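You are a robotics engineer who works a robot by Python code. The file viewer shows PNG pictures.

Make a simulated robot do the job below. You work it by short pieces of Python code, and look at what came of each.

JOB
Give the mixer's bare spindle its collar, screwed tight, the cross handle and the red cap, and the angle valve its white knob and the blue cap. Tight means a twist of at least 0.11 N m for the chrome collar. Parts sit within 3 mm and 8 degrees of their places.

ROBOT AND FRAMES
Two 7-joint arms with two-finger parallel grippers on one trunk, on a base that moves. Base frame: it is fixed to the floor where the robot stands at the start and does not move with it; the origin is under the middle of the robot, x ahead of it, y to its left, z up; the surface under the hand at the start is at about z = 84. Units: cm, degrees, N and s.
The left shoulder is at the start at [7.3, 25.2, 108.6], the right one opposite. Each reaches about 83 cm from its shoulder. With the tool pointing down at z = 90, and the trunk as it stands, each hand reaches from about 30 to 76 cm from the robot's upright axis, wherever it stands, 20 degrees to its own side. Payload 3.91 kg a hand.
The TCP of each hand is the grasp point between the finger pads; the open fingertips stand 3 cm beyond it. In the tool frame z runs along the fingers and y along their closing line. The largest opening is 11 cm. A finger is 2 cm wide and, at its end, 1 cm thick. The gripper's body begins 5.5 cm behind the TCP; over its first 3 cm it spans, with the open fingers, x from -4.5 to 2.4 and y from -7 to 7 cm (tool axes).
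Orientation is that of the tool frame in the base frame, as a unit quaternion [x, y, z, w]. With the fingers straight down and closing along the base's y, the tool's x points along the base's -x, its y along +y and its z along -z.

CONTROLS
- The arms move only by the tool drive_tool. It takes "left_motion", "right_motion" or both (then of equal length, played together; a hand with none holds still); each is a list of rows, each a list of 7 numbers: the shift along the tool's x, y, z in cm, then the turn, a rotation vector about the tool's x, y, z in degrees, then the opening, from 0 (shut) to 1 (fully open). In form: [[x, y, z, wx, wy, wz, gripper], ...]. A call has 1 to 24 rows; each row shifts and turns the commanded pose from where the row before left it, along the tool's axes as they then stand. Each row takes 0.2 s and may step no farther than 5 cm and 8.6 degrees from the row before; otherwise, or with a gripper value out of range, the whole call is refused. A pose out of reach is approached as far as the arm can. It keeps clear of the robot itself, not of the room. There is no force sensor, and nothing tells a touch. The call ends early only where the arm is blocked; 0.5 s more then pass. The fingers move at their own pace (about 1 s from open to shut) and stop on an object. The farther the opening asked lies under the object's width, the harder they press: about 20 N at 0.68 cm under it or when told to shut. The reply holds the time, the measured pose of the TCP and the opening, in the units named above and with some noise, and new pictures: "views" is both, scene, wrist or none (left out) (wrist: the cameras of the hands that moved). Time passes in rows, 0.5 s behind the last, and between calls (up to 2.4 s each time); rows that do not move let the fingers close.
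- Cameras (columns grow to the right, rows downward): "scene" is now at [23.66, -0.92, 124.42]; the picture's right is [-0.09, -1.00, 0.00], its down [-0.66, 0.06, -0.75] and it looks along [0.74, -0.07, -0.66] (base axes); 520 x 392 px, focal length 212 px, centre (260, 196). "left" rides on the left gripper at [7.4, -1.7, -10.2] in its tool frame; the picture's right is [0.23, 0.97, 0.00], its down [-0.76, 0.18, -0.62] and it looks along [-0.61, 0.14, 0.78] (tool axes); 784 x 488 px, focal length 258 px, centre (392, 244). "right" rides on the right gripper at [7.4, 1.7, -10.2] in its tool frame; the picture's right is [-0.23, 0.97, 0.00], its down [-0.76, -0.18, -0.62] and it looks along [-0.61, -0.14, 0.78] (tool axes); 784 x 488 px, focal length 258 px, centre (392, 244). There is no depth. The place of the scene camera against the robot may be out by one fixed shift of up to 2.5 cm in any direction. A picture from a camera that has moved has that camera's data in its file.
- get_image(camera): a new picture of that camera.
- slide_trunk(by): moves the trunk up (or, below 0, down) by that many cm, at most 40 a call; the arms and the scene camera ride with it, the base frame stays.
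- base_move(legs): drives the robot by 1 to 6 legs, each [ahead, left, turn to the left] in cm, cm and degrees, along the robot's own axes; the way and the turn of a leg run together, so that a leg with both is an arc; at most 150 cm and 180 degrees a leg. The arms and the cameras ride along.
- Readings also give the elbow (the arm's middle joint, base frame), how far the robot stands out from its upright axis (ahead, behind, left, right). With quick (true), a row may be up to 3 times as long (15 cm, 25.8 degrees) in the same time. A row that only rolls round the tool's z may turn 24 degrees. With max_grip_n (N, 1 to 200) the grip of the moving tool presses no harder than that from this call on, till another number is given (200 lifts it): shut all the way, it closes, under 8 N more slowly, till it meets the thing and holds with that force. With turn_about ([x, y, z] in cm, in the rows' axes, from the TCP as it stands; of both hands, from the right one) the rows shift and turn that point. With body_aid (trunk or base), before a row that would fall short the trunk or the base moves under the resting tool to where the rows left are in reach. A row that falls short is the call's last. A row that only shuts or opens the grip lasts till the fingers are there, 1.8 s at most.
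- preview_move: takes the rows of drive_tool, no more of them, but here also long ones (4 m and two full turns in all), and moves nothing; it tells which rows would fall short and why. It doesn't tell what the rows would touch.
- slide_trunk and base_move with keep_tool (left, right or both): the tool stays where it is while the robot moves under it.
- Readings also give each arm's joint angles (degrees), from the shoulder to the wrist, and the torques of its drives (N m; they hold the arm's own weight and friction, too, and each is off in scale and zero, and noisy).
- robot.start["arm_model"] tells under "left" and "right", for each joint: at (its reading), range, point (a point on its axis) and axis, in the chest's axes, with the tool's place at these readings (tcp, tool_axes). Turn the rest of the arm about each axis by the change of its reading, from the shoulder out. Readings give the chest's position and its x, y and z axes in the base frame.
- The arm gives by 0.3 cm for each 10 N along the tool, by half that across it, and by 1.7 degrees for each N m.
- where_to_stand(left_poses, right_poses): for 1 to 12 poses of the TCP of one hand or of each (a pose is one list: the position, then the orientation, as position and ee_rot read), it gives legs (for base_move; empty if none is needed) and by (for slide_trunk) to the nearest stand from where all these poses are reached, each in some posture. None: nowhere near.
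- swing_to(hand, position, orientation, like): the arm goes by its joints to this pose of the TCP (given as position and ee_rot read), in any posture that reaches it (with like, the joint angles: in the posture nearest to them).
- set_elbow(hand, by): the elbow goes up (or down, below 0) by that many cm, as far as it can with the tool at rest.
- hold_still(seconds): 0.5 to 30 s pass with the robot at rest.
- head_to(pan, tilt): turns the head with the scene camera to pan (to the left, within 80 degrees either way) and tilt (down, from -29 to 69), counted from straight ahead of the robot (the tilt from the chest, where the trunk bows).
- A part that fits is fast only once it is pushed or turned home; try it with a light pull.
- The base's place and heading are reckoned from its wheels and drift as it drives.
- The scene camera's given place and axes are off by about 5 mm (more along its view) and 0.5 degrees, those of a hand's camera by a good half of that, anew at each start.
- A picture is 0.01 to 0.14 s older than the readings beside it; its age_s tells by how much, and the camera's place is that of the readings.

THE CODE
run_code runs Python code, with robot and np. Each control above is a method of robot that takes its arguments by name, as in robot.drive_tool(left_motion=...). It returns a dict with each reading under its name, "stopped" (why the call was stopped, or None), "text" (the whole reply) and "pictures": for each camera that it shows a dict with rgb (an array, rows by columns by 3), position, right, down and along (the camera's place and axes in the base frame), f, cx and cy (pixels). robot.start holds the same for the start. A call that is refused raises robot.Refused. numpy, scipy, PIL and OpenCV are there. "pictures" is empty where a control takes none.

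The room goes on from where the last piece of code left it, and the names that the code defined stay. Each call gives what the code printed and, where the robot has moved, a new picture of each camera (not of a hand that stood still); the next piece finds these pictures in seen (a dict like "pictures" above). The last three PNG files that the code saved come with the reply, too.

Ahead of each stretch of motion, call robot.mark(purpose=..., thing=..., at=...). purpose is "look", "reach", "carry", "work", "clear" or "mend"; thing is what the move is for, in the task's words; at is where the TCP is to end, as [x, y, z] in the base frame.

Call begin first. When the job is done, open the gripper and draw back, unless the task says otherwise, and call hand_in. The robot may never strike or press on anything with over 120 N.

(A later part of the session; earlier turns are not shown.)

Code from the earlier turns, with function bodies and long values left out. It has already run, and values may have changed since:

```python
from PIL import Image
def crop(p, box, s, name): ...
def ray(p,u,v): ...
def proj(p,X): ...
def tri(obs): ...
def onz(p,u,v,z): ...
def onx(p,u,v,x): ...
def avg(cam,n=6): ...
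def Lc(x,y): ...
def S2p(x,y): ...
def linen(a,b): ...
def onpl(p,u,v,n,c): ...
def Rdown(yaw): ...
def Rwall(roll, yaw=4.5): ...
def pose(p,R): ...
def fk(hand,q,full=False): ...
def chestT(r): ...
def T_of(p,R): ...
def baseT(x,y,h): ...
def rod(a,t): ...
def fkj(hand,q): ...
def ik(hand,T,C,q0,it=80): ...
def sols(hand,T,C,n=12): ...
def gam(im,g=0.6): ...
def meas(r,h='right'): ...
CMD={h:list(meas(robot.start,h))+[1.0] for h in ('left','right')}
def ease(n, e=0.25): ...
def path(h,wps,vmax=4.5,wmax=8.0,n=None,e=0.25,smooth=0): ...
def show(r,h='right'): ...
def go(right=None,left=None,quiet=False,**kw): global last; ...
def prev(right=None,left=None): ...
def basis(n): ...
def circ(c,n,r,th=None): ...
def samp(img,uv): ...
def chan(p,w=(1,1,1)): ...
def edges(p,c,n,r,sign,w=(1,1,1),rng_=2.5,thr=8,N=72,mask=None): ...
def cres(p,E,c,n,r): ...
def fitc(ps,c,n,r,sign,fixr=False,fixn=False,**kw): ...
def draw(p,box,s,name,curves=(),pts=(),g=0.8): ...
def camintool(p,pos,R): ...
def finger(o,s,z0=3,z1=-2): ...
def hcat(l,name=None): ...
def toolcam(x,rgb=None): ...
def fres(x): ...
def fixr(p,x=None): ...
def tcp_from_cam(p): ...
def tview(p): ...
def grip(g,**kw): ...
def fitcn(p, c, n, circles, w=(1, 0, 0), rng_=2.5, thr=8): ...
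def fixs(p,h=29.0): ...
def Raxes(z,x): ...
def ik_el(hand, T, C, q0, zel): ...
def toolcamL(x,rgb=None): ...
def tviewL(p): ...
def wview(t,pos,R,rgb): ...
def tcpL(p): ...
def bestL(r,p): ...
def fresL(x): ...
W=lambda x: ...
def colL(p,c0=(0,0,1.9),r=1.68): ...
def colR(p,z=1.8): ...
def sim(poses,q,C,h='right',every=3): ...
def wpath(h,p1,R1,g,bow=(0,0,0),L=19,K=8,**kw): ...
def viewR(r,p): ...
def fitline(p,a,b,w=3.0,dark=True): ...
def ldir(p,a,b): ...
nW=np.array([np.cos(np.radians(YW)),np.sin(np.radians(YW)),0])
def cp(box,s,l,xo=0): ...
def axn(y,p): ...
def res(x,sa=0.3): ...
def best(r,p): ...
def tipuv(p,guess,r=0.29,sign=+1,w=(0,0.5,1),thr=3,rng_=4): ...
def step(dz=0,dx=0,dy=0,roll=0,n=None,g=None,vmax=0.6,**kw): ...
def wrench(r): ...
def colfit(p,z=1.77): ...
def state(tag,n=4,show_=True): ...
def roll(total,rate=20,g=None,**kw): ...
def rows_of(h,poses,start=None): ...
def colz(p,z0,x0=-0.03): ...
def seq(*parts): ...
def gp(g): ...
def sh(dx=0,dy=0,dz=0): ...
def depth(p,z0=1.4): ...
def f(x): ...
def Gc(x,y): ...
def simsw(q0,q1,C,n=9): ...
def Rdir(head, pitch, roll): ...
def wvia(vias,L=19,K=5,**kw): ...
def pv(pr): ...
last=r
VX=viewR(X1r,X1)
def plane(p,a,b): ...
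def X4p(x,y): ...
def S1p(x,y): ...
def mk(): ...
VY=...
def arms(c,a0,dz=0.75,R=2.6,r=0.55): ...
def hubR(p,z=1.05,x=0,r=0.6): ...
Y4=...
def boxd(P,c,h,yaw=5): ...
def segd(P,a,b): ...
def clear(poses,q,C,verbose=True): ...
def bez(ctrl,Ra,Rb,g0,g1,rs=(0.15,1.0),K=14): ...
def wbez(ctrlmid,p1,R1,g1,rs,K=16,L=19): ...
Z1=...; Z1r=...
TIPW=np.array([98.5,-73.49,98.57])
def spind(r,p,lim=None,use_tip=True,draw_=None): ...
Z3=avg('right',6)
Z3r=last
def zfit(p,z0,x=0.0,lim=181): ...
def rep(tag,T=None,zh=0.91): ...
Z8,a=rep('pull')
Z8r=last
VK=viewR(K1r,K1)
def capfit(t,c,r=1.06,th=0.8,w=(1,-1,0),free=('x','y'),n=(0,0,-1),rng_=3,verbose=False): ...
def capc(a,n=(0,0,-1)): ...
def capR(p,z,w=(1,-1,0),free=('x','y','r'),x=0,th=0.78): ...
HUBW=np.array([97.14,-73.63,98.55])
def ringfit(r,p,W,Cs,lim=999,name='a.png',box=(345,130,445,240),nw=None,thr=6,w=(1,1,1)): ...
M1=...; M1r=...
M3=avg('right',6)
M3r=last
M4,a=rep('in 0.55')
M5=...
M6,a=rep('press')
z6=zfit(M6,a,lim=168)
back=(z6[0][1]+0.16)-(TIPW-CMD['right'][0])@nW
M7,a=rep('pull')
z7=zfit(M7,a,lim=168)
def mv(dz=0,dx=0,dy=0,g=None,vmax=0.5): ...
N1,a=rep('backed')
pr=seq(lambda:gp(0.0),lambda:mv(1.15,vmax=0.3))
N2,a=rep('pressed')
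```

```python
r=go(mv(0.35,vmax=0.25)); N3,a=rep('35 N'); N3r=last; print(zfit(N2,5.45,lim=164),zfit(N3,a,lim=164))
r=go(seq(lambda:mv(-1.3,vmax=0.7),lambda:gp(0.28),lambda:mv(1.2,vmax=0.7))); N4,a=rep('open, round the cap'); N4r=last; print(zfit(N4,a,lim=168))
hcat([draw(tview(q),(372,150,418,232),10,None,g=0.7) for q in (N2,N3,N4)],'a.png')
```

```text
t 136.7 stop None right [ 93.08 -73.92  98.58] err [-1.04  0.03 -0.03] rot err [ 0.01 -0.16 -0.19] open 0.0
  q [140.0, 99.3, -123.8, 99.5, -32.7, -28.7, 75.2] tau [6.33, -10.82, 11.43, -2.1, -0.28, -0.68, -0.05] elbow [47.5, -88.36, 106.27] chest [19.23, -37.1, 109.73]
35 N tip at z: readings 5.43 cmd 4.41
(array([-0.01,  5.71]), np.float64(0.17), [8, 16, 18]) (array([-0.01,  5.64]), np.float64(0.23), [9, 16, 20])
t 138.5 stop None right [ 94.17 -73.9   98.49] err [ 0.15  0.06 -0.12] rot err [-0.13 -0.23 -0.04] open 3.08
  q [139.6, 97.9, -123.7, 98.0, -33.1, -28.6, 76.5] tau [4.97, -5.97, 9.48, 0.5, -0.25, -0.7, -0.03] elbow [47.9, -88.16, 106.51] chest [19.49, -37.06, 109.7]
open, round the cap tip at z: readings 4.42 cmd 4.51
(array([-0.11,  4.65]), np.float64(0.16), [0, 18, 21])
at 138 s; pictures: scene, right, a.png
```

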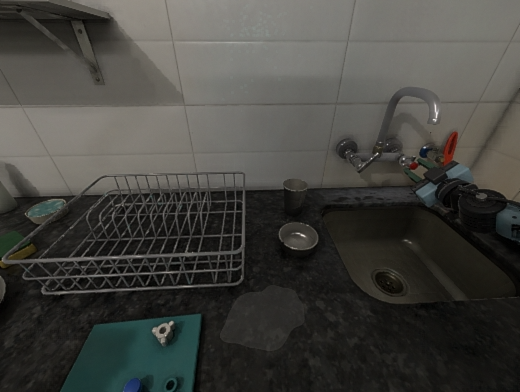

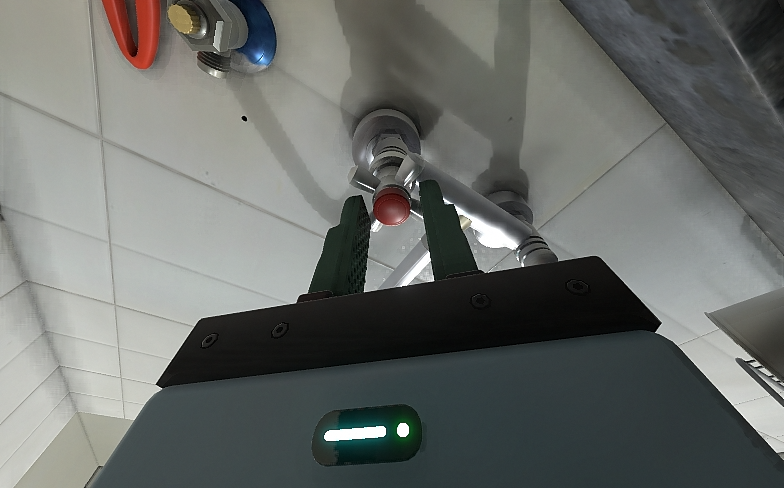

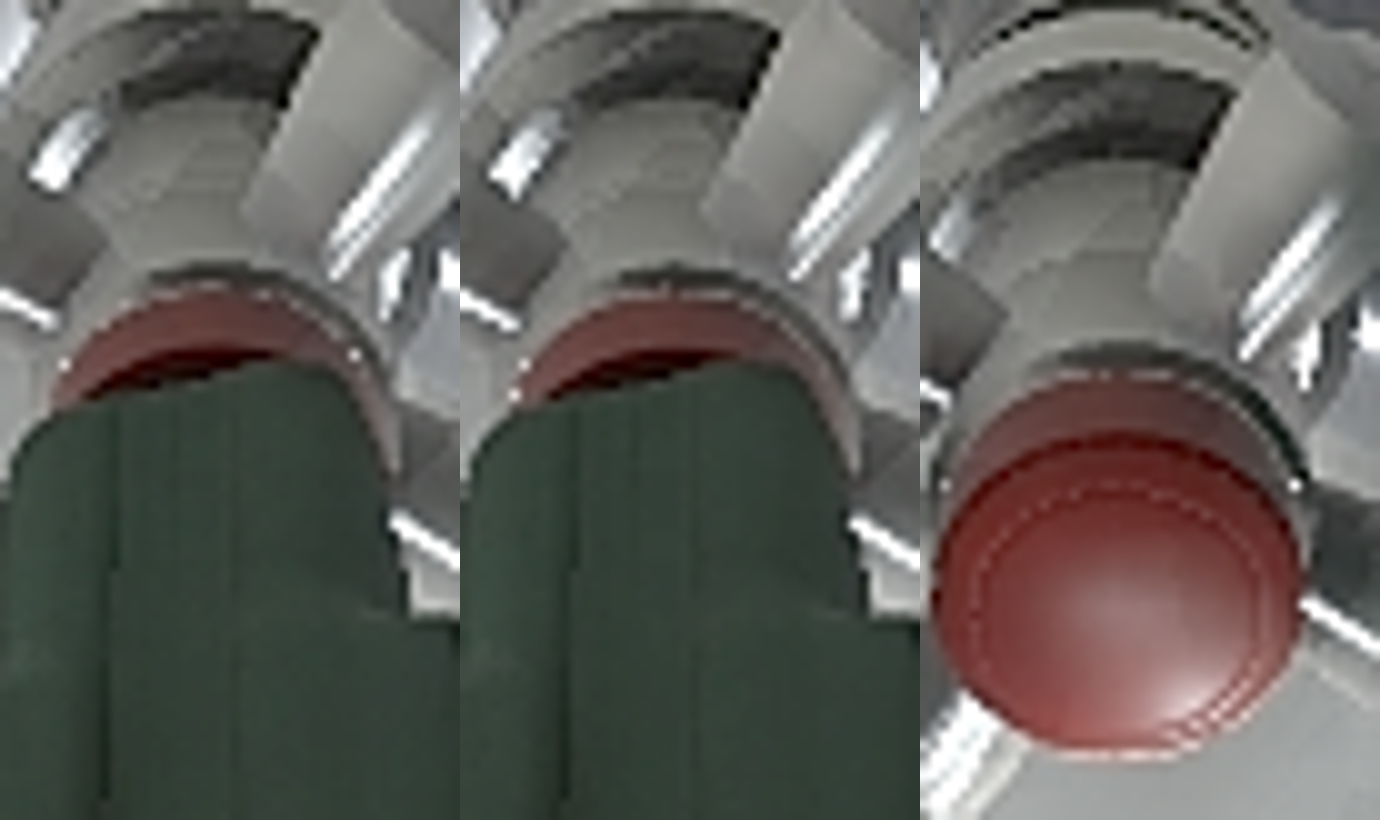

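```python
def gap(p):
    # rows between the hub's chamfer and the cap's lower edge, at the top of the picture's cap
    a=p['rgb'].astype(float); t=tview(p); u=int(round(capR(p,2.25)[0]['y']*17.5+393.6))
    col=a[178:196,u-3:u+3].mean(1); return np.round(col[:,0]).astype(int),np.round(col[:,1]).astype(int)
robot.mark(purpose='work',thing='try the red cap with a light pull',at=[94.0,-73.9,98.6])
r=go(seq(lambda:sh(dy=-0.12,dx=0.03),lambda:gp(0.0)),max_grip_n=8); N5,a=rep('gripped'); print(zfit(N5,a,lim=168)); print(*gap(N5),sep='\n')
r=go(mv(-0.15)); N6,a=rep('pulled'); N6r=last; print(zfit(N6,a,lim=168)); print(*gap(N6),sep='\n')
hcat([draw(tview(q),(372,150,418,232),10,None,g=0.7) for q in (N5,N6,M7)],'a.png')
```

```text
t 139.6 stop None right [ 94.05 -73.93  98.51] err [ 0.02  0.14 -0.17] rot err [-0.23  0.   -0.21] open 2.27
  q [139.4, 98.0, -123.2, 97.9, -32.4, -28.1, 75.8] tau [6.59, -4.37, 10.36, -0.51, -0.48, -1.26, 0.02] elbow [48.11, -88.24, 106.23] chest [19.5, -37.04, 109.7]
gripped tip at z: readings 4.39 cmd 4.51
(array([0.03, 4.35]), np.float64(0.19), [0, 17, 20])
[ 73  78  79  83  85  88 100  45  18  43  72  50  56  57  58  64  44  37]
[ 74  78  79  83  86  88 100  45  17  35  56  26  29  29  29  33  10   3]
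t 140.3 stop None right [ 94.   -74.03  98.64] err [ 0.12  0.05 -0.04] rot err [-0.33  0.04 -0.1 ] open 1.99
  q [139.3, 98.3, -122.9, 98.2, -32.0, -27.9, 75.2] tau [6.15, -4.12, 11.2, -0.22, -0.57, -1.56, -0.02] elbow [48.03, -88.13, 106.6] chest [19.51, -37.04, 109.69]
pulled tip at z: readings 4.52 cmd 4.66
(array([0.01, 4.39]), np.float64(0.16), [0, 16, 20])
[ 83  84  86  90  91  96 102  15  21  96  43  56  57  58  62  58  34  54]
[ 83  84  86  91  92  97 102  15  18  85  24  31  31  31  33  26   0  17]
at 140 s; pictures: scene, right, a.png
```

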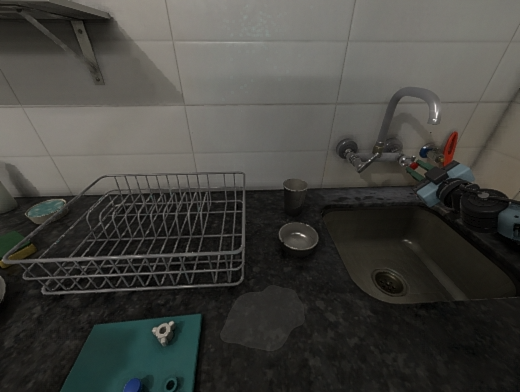

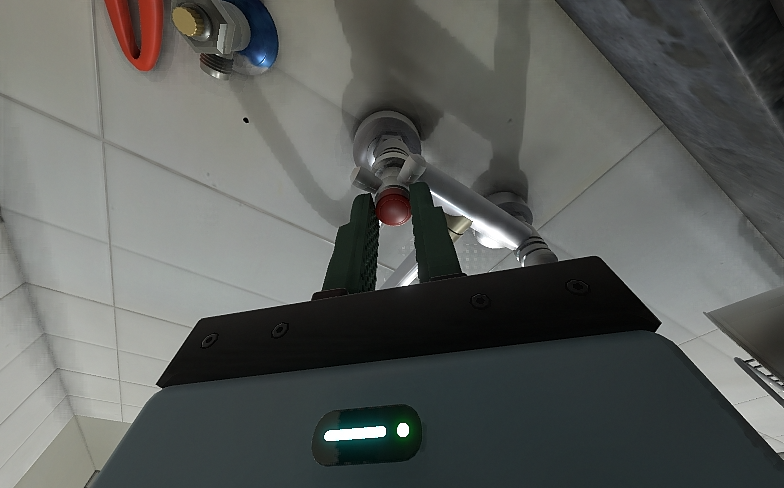

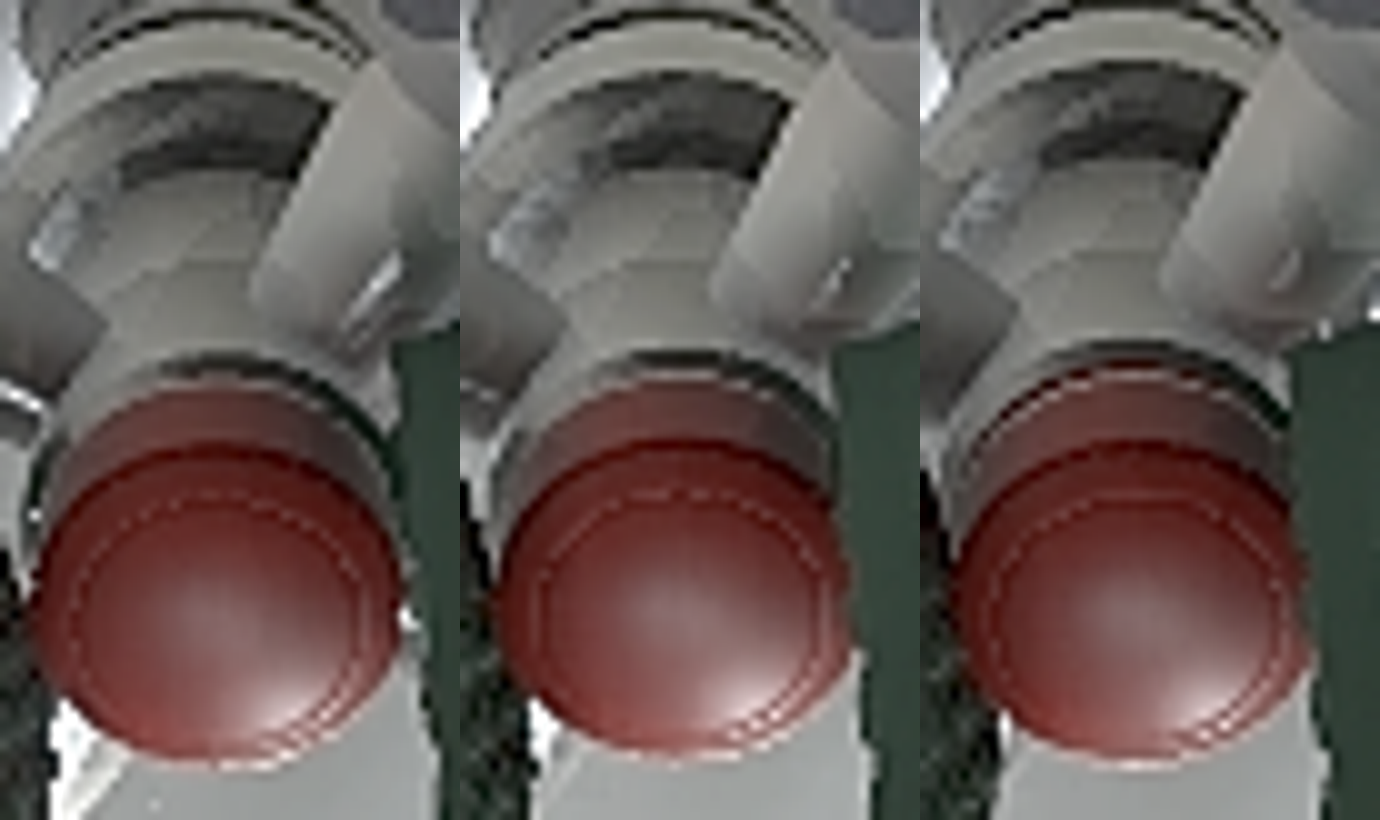

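```python
p,R,g=CMD['right']
pr=seq(lambda:gp(0.33),lambda:path('right',[(p-5.5*nW,R,0.42)],vmax=2.5))
robot.mark(purpose='clear',thing='red cap',at=[float(x) for x in p-5.5*nW])
r=go(pr); M8=avg('right',6); M8r=last; VM=viewR(M8r,M8)
VA=viewR(Z1r,Z1); VB=viewR(N6r,N6); VC=viewR(Z8r,Z8); VD=viewR(M1r,M1)
hcat([draw(VM,(205,0,310,80),7,None),draw(VC,(130,0,275,90),5,None)],'a.png')
S7=fixs(avg('scene',8)); hcat([draw(S7,(395,135,455,185),12,None),draw(VM,(350,115,440,210),7,None)],'b.png')
hcat([draw(VY,(255,60,335,145),8,None),draw(viewR(last,Y4) if False else tview(Y4),(240,50,325,140),8,None)],'c.png')
```

```text
t 141.8 stop None right [ 88.38 -74.37  98.65] err [-0.02  0.22 -0.03] rot err [-0.09 -0.12 -0.14] open 4.62
  q [135.8, 107.8, -118.5, 109.9, -30.4, -30.0, 68.8] tau [2.86, -3.81, 8.85, 1.67, -0.49, -0.49, 0.03] elbow [42.43, -90.16, 105.31] chest [19.49, -37.06, 109.7]
at 142 s; pictures: scene, right, a.png, b.png, c.png
```

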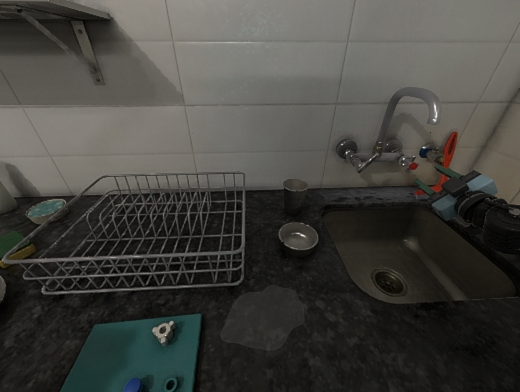

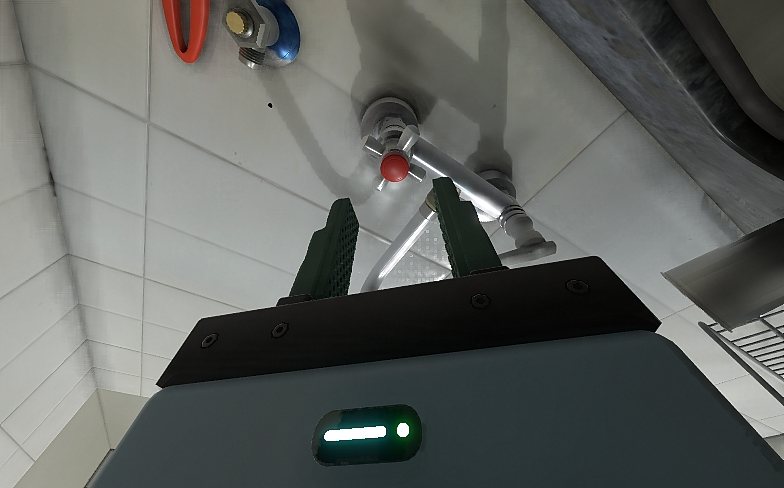

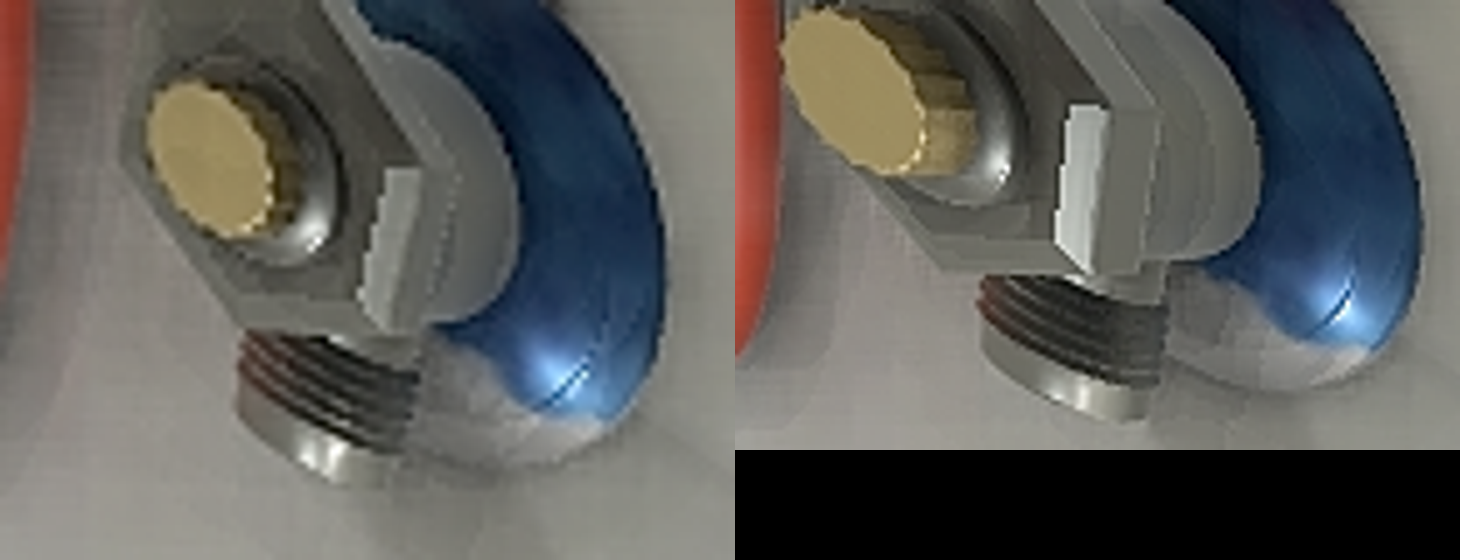

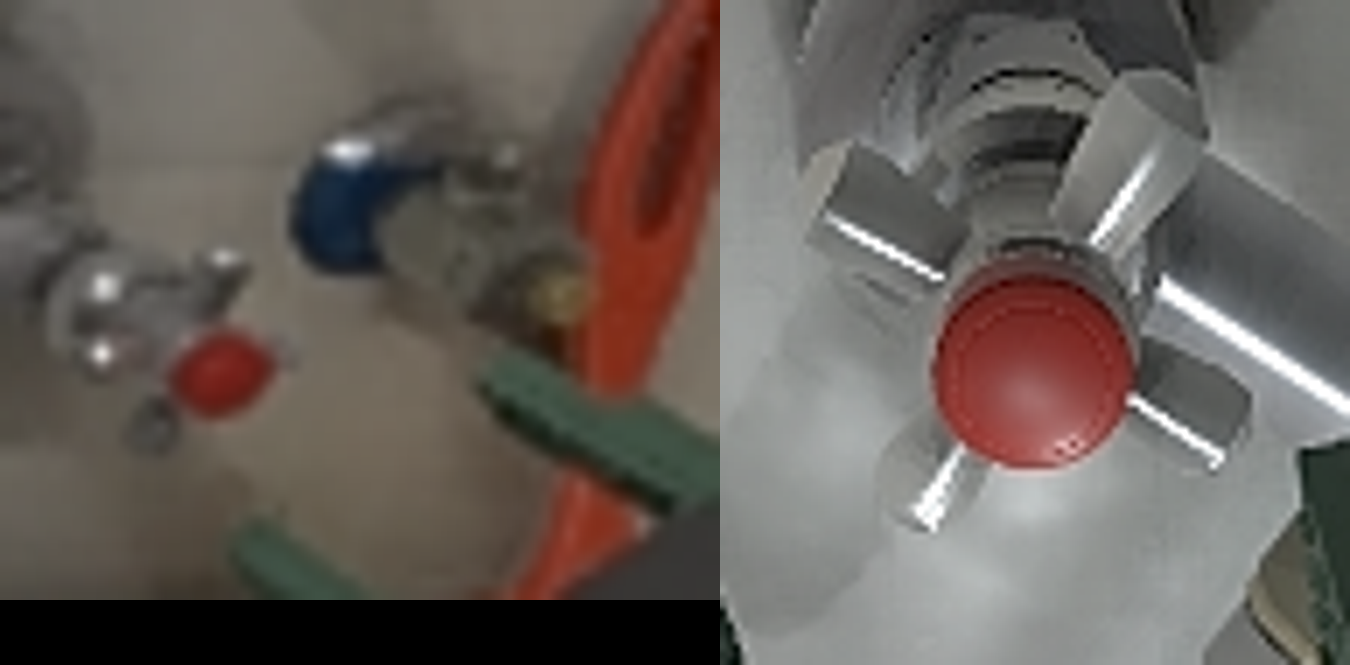

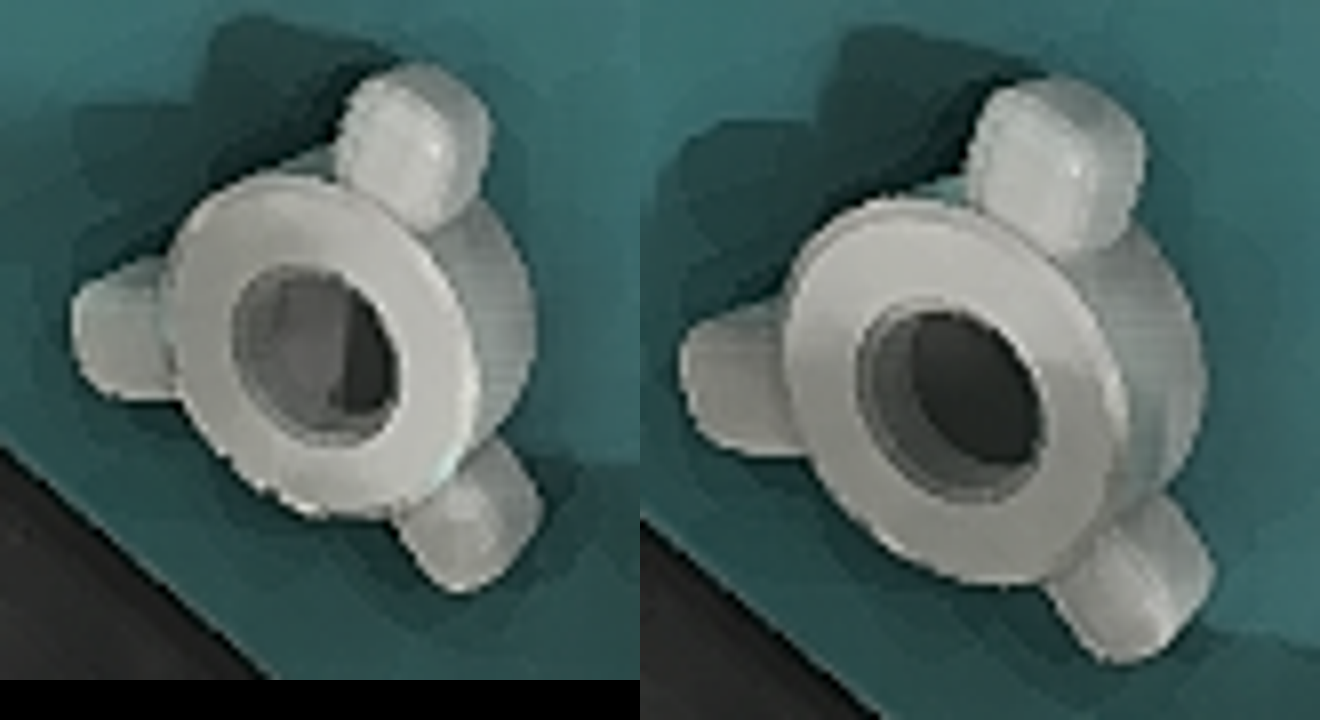

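```python
o=[(VM,205+210/7,158/7),(VC,130+(852-735)/5,92/5),(VB,190,19),(S7,395+565/12+0,135+297/12)]
Vt,e=tri(o[:3]); print(Vt,e)
Vs=[VM,VA,VB,VC,VD,viewR(M3r,M3),viewR(Z3r,Z3)]
ft=fitc(Vs,Vt,nW,0.6,-1,w=(1,1,-1),rng_=3.5,thr=5); print('valve tip',ft[:3])
print('with scene',tri([(VM,*proj(VM,ft[0])),(VC,*proj(VC,ft[0])),(dict(S7,cx=260+(395+222/12-proj(S7,HUBW-0.9*nW)[0]),cy=196+(135+373/12-proj(S7,HUBW-0.9*nW)[1])),395+567/12,135+297/12)]))
VT=ft[0]
draw(VC,(130,0,275,90),9,'a.png',[circ(VT+d*nW,nW,r_) for d,r_ in [(0,ft[1]),(0.7,ft[1]),(1.1,0.9),(1.2,1.45)]])
kh=fitc([VX,VY,VK],onz(VY,255+318/8,60+355/8,87.35),[0,0,1],0.6,+1,rng_=2.5); print('knob hole',kh[:3])
kc=fitc([VY],kh[0],[0,0,1],0.6,+1,fixn=True)[0]; print(kc,fitc([VY],kc,[0,0,1],1.15,-1,fixn=True,w=(1,0,0))[:3])
la=[]
for x,y in [(395,150),(455,530),(115,340)]:
    a=onz(VY,255+x/8,60+y/8,kc[2]-0.25)-kc; la.append(np.degrees(np.arctan2(a[1],a[0]))); print(np.hypot(*a[:2]),la[-1])
def lobes(c,a0,z0=0.2,z1=1.6,r0=1.1,r1=1.95,w=0.4):
    out=[]
    for k in range(3):
        a=np.radians(a0+120*k); u=np.array([np.cos(a),np.sin(a),0]); v=np.array([-u[1],u[0],0])
        for z in (z0,z1): out.append(np.array([c+r*u+s*w*v-[0,0,z] for r,s in [(r0,-1),(r1,-1),(r1,1),(r0,1)]]))
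    return out
a0=np.mean(np.array(la)%120); print(a0)
hcat([draw(VY,(255,60,335,145),8,None,lobes(kc,a0)+[circ(kc-[0,0,2.15],[0,0,1],1.15)]),draw(VK,(345,215,405,280),11,None,lobes(kc,a0)+[circ(kc-[0,0,2.15],[0,0,1],1.15)])],'b.png')
```

```text
[103.34 -87.06  97.43] [array([ 1.2, -0.4]), array([2.6, 0.3]), array([-3.7,  0.3])]
valve tip (array([103.64, -87.26,  97.6 ]), np.float64(0.5890081370433559), np.float64(0.79))
with scene (array([103.62, -87.27,  97.6 ]), [array([-0.2,  0. ]), array([-0.4, -0. ]), array([-0.1,  0. ])])
knob hole (array([ 54.64, -14.45,  87.57]), np.float64(0.5967738740777417), np.float64(0.41))
[ 54.63 -14.46  87.57] (array([ 54.58, -14.45,  87.57]), np.float64(1.1246506368633862), np.float64(0.19))
1.4936071967286881 -155.87887554194936
1.4364009205113284 86.0183224589197
1.5429132746334597 -37.08990359898082
84.34984777266318
at 142 s; pictures: a.png, b.png
```

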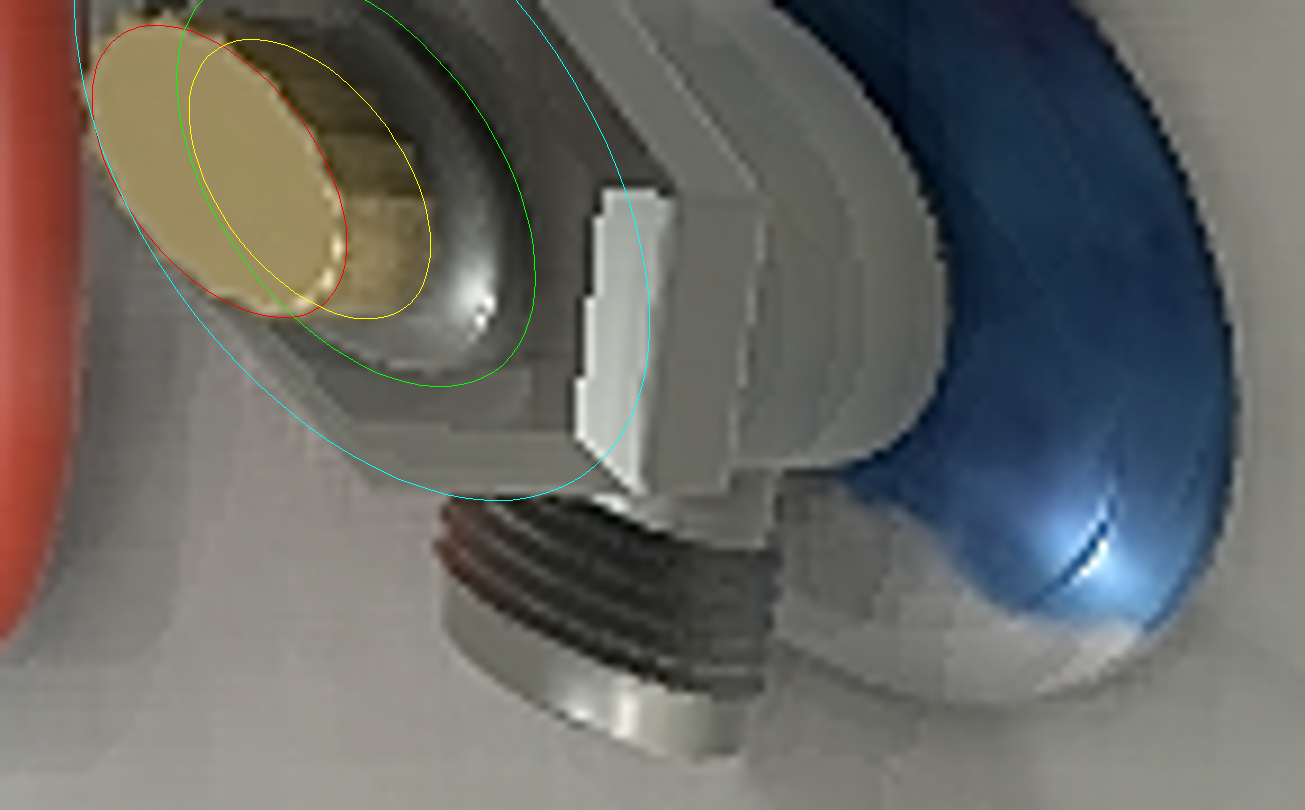

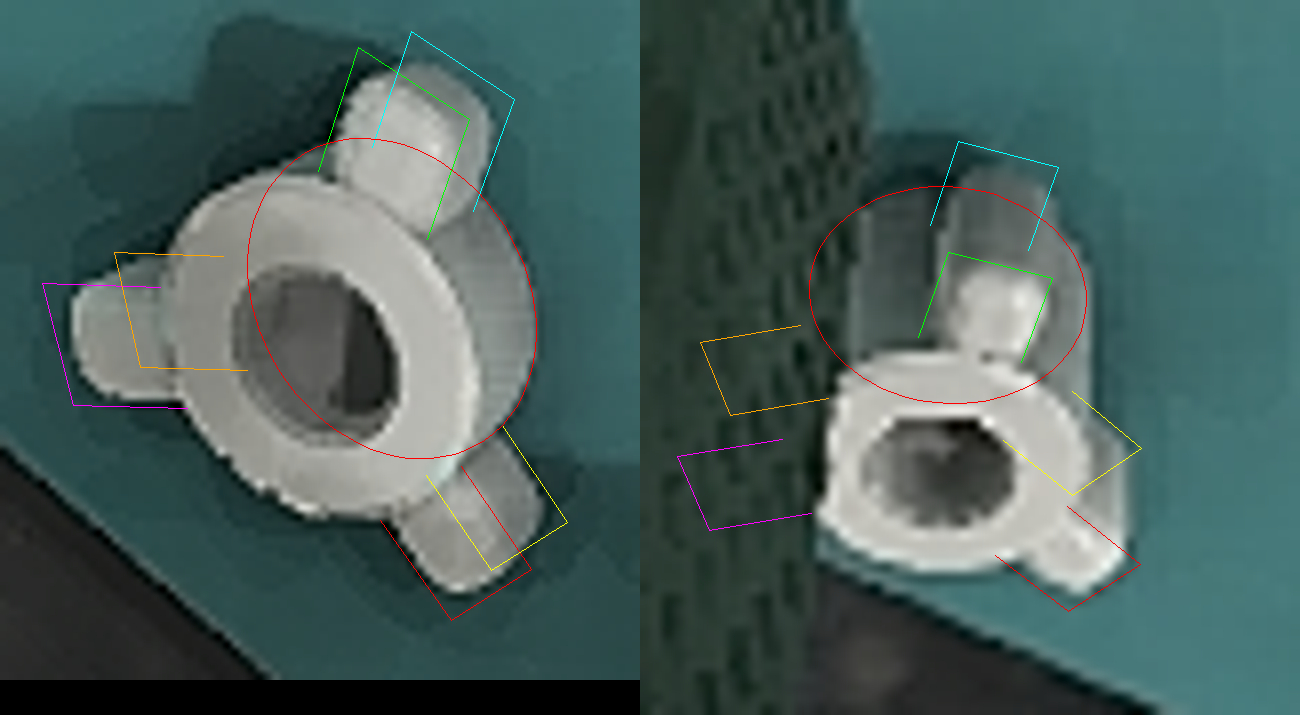

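```python
knobW=np.array([54.63,-14.46,87.5]); yawK=54.3; RK=Rdown(yawK); gK=knobW-0.35*RK.apply([0,1,0])
pr=path('right',wbez([(66,-76,103),(76,-50,128),(52,-17,134)],gK+[0,0,6.3],RK,0.42,(0.05,0.7)),e=0.15,vmax=4.7); print(len(pr))
clear(pr+[(gK+[0,0,1.4],RK,0.4)],np.array(last['right_joint angles']),chestT(last),verbose=False); txt=pv(pr+[(gK+[0,0,1.4],RK,0.4)]); print(txt)
cl=clear(pr,np.array(last['right_joint angles']),chestT(last),verbose=False)
print('body to rack at grasp',[boxd(gK+[0,0,1.4]+RK.apply([[x,y,-6]]),(79.0,-5.7,90),(16.5,21.3,6.5)) for x in (-4.5,2.4) for y in (-7,7)])
```

```text
20
{'rack': (0.7, 20, 4), 'counter': (-0.4, 20, 0), 'cup': (11.9, 7, 0), 'lever': (7.1, 4, 0), 'spout': (4.2, 4, 4)}
every row is in reach
{'rack': (3.0, 19, 4), 'counter': (4.5, 19, 0), 'cup': (11.9, 7, 0), 'lever': (7.1, 4, 0), 'spout': (4.2, 4, 4)}
body to rack at grasp [array([0.03]), array([10.65]), array([4.53]), array([15.15])]
at 142 s; pictures: scene
```

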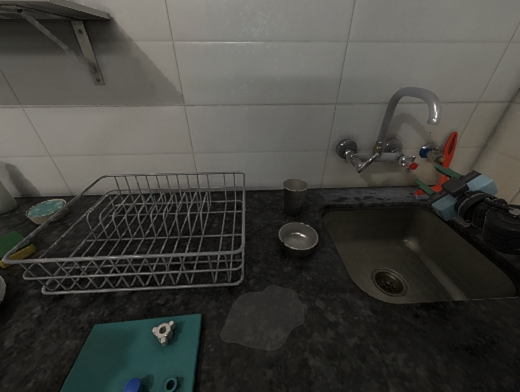

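```python
yawK=-5.7; RK=Rdown(yawK); gK=knobW+0.35*RK.apply([0,1,0])
pr=path('right',wbez([(66,-76,103),(76,-50,128),(52,-17,134)],gK+[0,0,6.3],RK,0.42,(0.05,0.7)),e=0.15,vmax=4.7); print(len(pr))
clear(pr+[(gK+[0,0,1.4],RK,0.4)],np.array(last['right_joint angles']),chestT(last)); txt=pv(pr+[(gK+[0,0,1.4],RK,0.4)]); print(txt)
if 'short' not in txt:
    robot.mark(purpose='reach',thing='white knob',at=[float(x) for x in gK+[0,0,1.4]])
    r=go(pr); Q1=avg('right',6); Q1r=last; VQ=viewR(Q1r,Q1)
    kq=fitc([VQ],knobW,[0,0,1],0.6,+1,fixn=True,rng_=4); print(kq[:3]); print('with earlier views',fitc([VQ,VX,VY],knobW,[0,0,1],0.6,+1,rng_=3)[:3])
    draw(VQ,(340,130,440,220),11,'a.png',lobes(kq[0],84.3,r1=1.85,w=0.38)[::2]+[circ(kq[0],[0,0,1],1.13),circ(kq[0]-[0,0,2.25],[0,0,1],1.15)])
```

```text
22
2 [ 124.  107. -103.  116.    4.  -39.   49.] 0.01 el [ 43. -90. 108.] tcp [ 87. -73.  99.]
5 [124.  97. -89. 123.  38. -69.  39.] 0.01 el [ 48. -88. 109.] tcp [ 84. -67. 100.]
8 [ 130.   78.  -82.  124.   63. -100.   56.] 0.0 el [ 57. -82. 111.] tcp [ 78. -56. 103.]
11 [ 132.   58.  -78.  119.   86. -112.   83.] 0.0 el [ 63. -72. 113.] tcp [ 71. -45. 105.]
14 [ 131.   39.  -75.  111.  102. -110.  107.] 0.0 el [ 66. -62. 115.] tcp [ 63. -33. 106.]
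17 [ 130.   19.  -77.   99.  102. -104.  118.] 0.0 el [ 65. -50. 115.] tcp [ 57. -21. 104.]
20 [124.   9. -84.  91.  93. -96. 118.] 0.0 el [ 63. -44. 111.] tcp [ 55. -15.  95.]
22 [118.   8. -88.  91.  88. -91. 117.] 0.0 el [ 63. -44. 107.] tcp [ 55. -14.  89.]
{'rack': (3.2, 22, 6), 'counter': (-0.4, 22, 0), 'cup': (14.5, 8, 1), 'lever': (8.5, 5, 0), 'spout': (4.7, 6, 4)}
every row is in reach
t 146.6 stop None right [ 54.67 -14.09  93.68] err [ 0.01  0.02 -0.12] rot err [-0.01 -0.11  0.14] open 4.62
  q [129.4, 7.9, -93.9, 90.7, 98.7, -87.3, 117.0] tau [16.32, 1.48, 8.45, -0.26, -0.01, -0.01, 0.04] elbow [62.71, -43.71, 113.96] chest [19.51, -37.1, 109.89]
(array([ 54.56, -14.26,  87.5 ]), np.float64(0.5504743156171127), np.float64(0.31))
with earlier views (array([ 55.01, -14.48,  86.51]), np.float64(0.6167673477949588), np.float64(0.48))
at 147 s; pictures: scene, right, a.png
```

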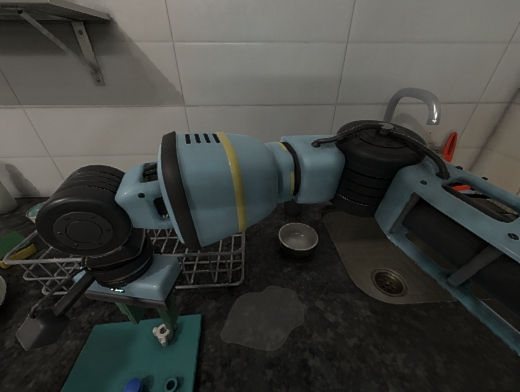

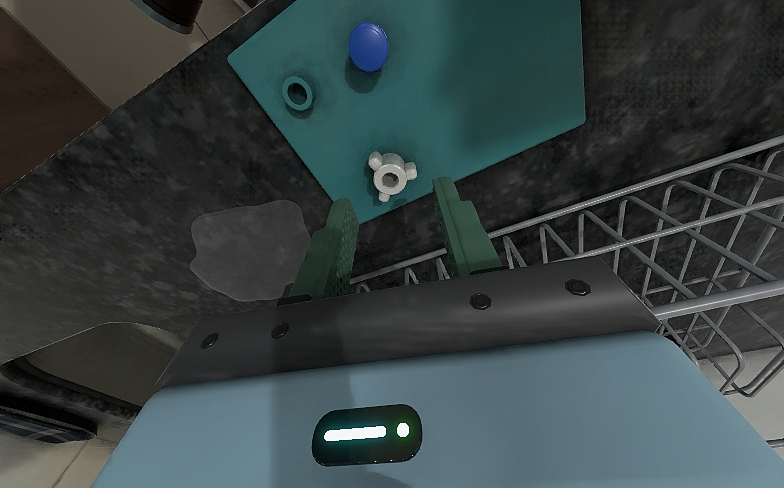

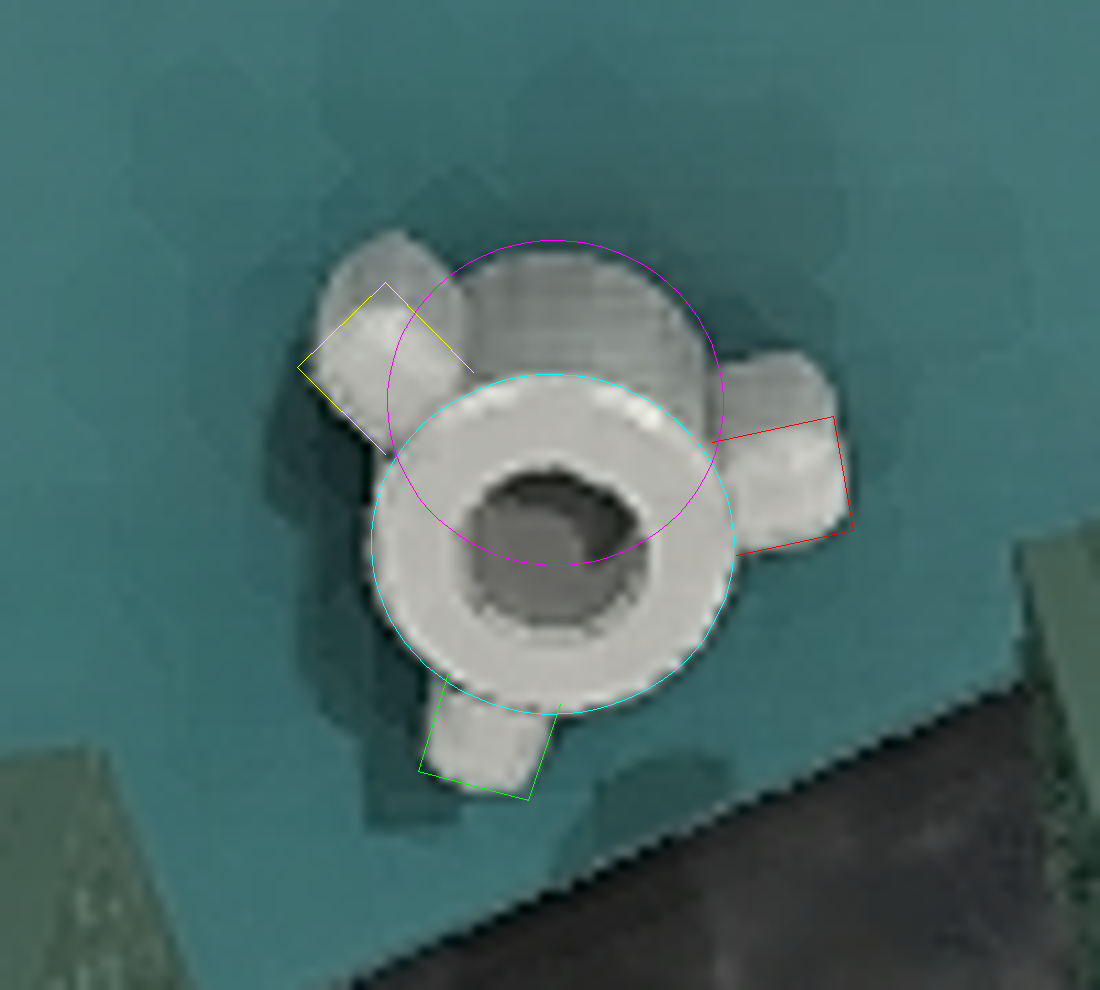

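```python
import inspect
p=avg('right',6); V=viewR(last,p)
Image.fromarray(p['rgb']).save('a.png')
K=np.array([54.56,-14.26,87.5])
draw(V,(330,120,450,240),8,'b.png',[circ(K,[0,0,1],0.58),circ(K,[0,0,1],1.14)]+lobes(K,84.3,r1=1.85,w=0.38))
s=robot.get_image(camera='scene')['pictures']['scene']; Image.fromarray(s['rgb']).resize((1040,784),Image.BICUBIC).save('c.png')
```

```text
at 147 s; pictures: a.png, b.png, c.png
```

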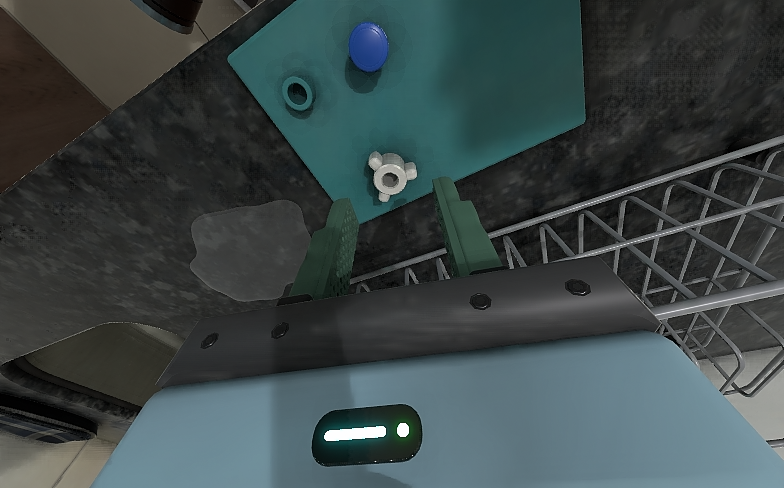

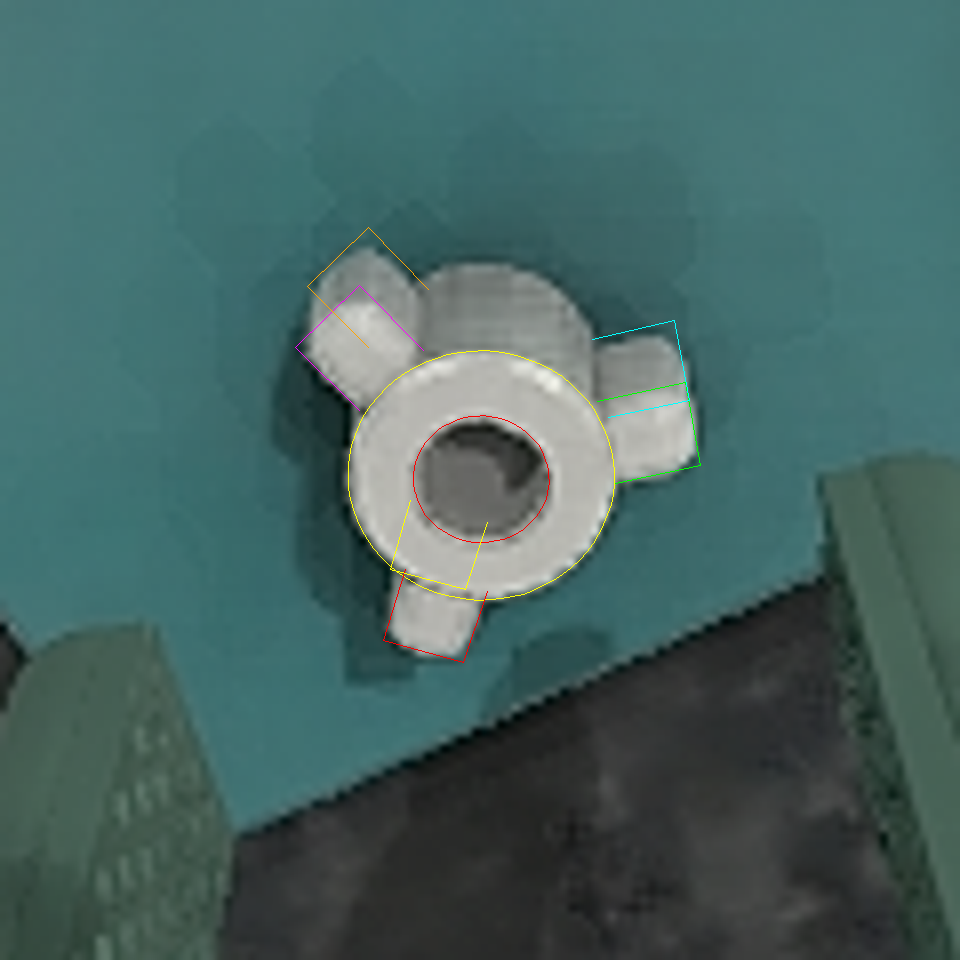

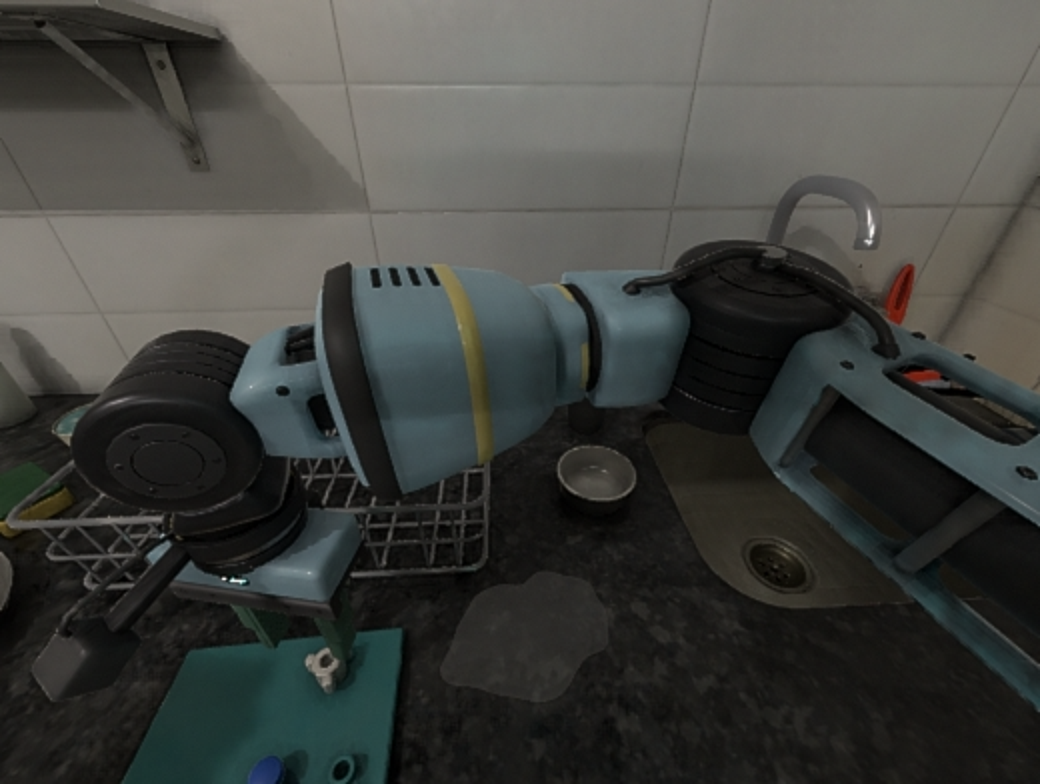

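```python
K=np.array([54.56,-14.26,87.5])
tgt=K+0.35*RK.apply([0,1,0]); tgt[2]=88.95
print(tgt)
robot.mark(purpose='reach',thing='white knob',at=[float(x) for x in tgt])
r=go(path('right',[(tgt,RK,0.38)],vmax=1.6))
p=avg('right',6); V=viewR(last,p); pR,RR=best(last,p)
print(pR, RR.inv().apply(K-pR))
kf=fitc([V],K,[0,0,1],0.56,+1,fixn=True,rng_=4); print(kf[:3], RR.inv().apply(kf[0]-pR))
draw(V,(320,120,470,270),6,'b.png',[circ(kf[0],[0,0,1],0.58),circ(kf[0],[0,0,1],1.14)]+lobes(kf[0],84.3,r1=1.85,w=0.38))
Q2,Q2r,VQ2=p,last,V
```

```text
[ 54.59 -13.91  88.95]
t 147.8 stop None right [ 54.64 -13.94  88.94] err [ 0.05 -0.03 -0.01] rot err [ 0.11 -0.12  0.26] open 4.15
  q [124.9, 7.7, -96.7, 90.6, 94.2, -83.9, 117.2] tau [16.34, 0.43, 8.73, 0.03, 0.01, -0.08, -0.04] elbow [62.92, -43.45, 111.08] chest [19.51, -37.11, 109.89]
[ 54.74 -14.    88.93] [ 0.15 -0.27  1.43]
(array([ 54.62, -14.23,  87.5 ]), np.float64(0.5581620325283729), np.float64(0.46)) [ 0.1  -0.24  1.43]
at 148 s; pictures: scene, right, b.png
```

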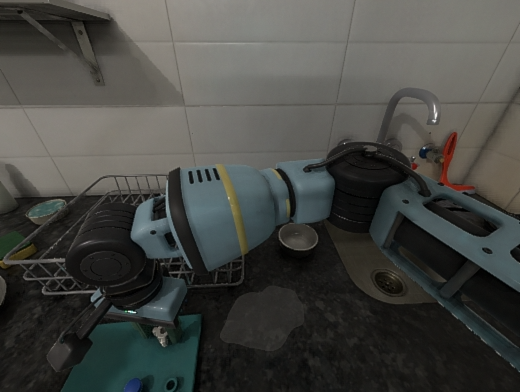

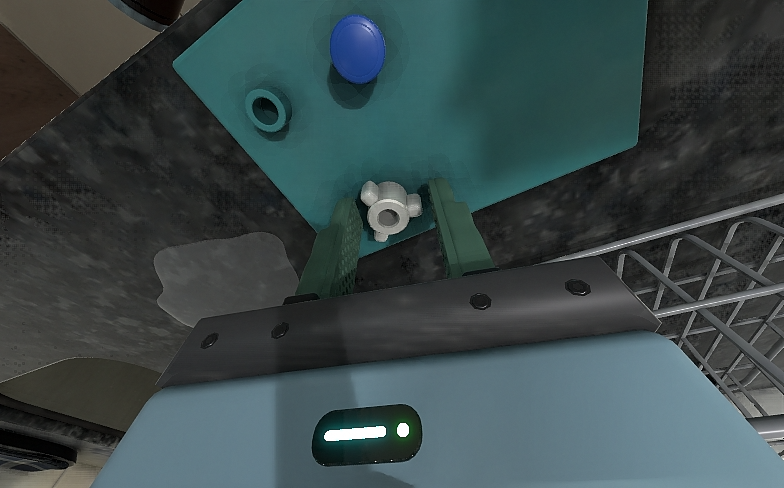

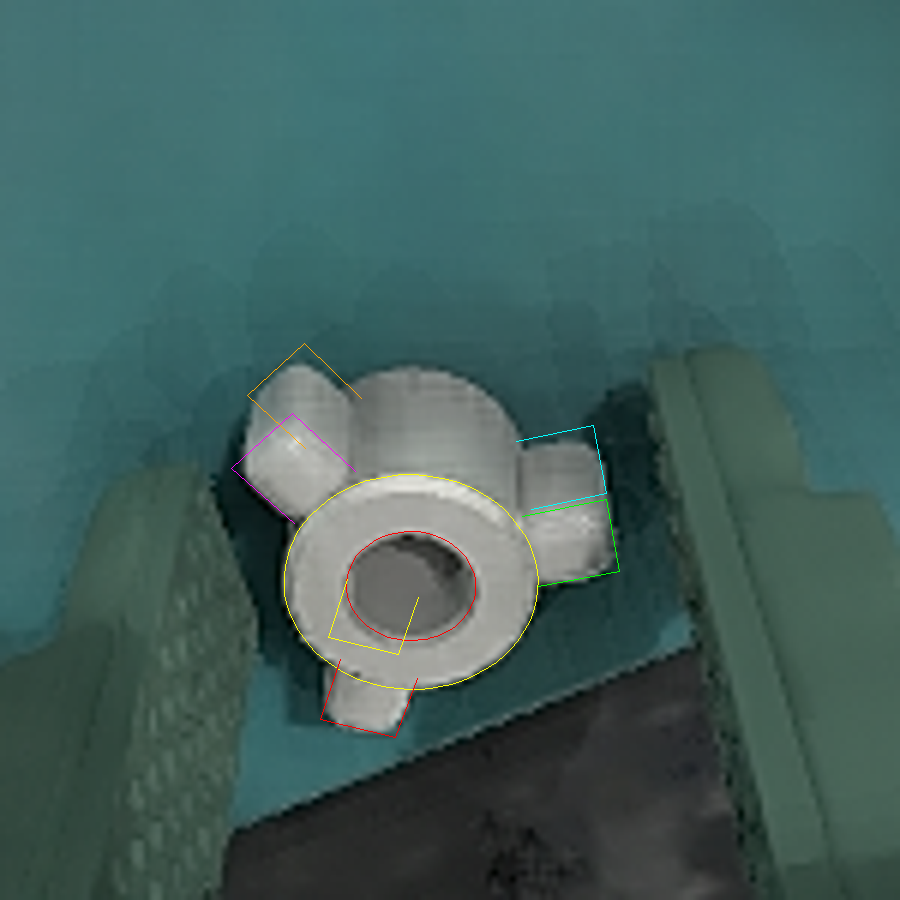

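```python
p0,R0,g0=CMD['right']
p1=p0+R0.apply([0.08,0.1,0])
r=go([(p1,R0,0.36),(p1,R0,0.0)],max_grip_n=10)
p=avg('right',4); t=tview(p)
kf=fitc([t],[0.02,-0.35,1.43],[0,0,1],0.56,+1,fixn=True,rng_=4); print(kf[:3])
ia=draw(t,(330,150,450,270),6,None,[circ(kf[0],[0,0,1],0.56),circ(kf[0],[0,0,1],1.14),circ(kf[0]+[0,0,2.2],[0,0,1],1.14)])
robot.mark(purpose='carry',thing='white knob',at=[103.0,-87.3,97.6])
r=go(path('right',[(p1+[0,0,3.0],R0,0.0)],vmax=1.2))
p=avg('right',6); t=tview(p)
kf=fitc([t],kf[0],[0,0,1],0.56,+1,fixn=True,rng_=4); print(kf[:3])
ib=draw(t,(330,150,450,270),6,None,[circ(kf[0],[0,0,1],0.56),circ(kf[0],[0,0,1],1.14),circ(kf[0]+[0,0,2.2],[0,0,1],1.14)])
hcat([ia,ib],'b.png'); Q3=p; Q3r=last
```

```text
t 149.1 stop None right [ 54.52 -13.8   88.84] err [-0.01  0.   -0.11] rot err [ 0.11 -0.12  0.26] open 2.98
  q [124.8, 7.3, -96.6, 90.5, 94.1, -84.0, 117.5] tau [16.06, 0.46, 8.55, -0.15, 0.11, -0.12, 0.01] elbow [63.0, -43.43, 110.76] chest [19.51, -37.11, 109.89]
(array([-0.15, -0.3 ,  1.43]), np.float64(0.5933083952193031), np.float64(0.3))
t 150.2 stop None right [ 54.54 -13.6   91.82] err [ 0.01  0.2  -0.13] rot err [ 0.11 -0.12  0.26] open 2.98
  q [126.9, 7.2, -94.3, 89.9, 96.3, -86.7, 117.1] tau [16.29, 0.65, 8.29, -0.02, -0.04, -0.02, 0.04] elbow [62.84, -43.28, 112.42] chest [19.51, -37.11, 109.89]
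(array([-0.15, -0.3 ,  1.43]), np.float64(0.5927862660665605), np.float64(0.26))
at 150 s; pictures: scene, right, b.png
```

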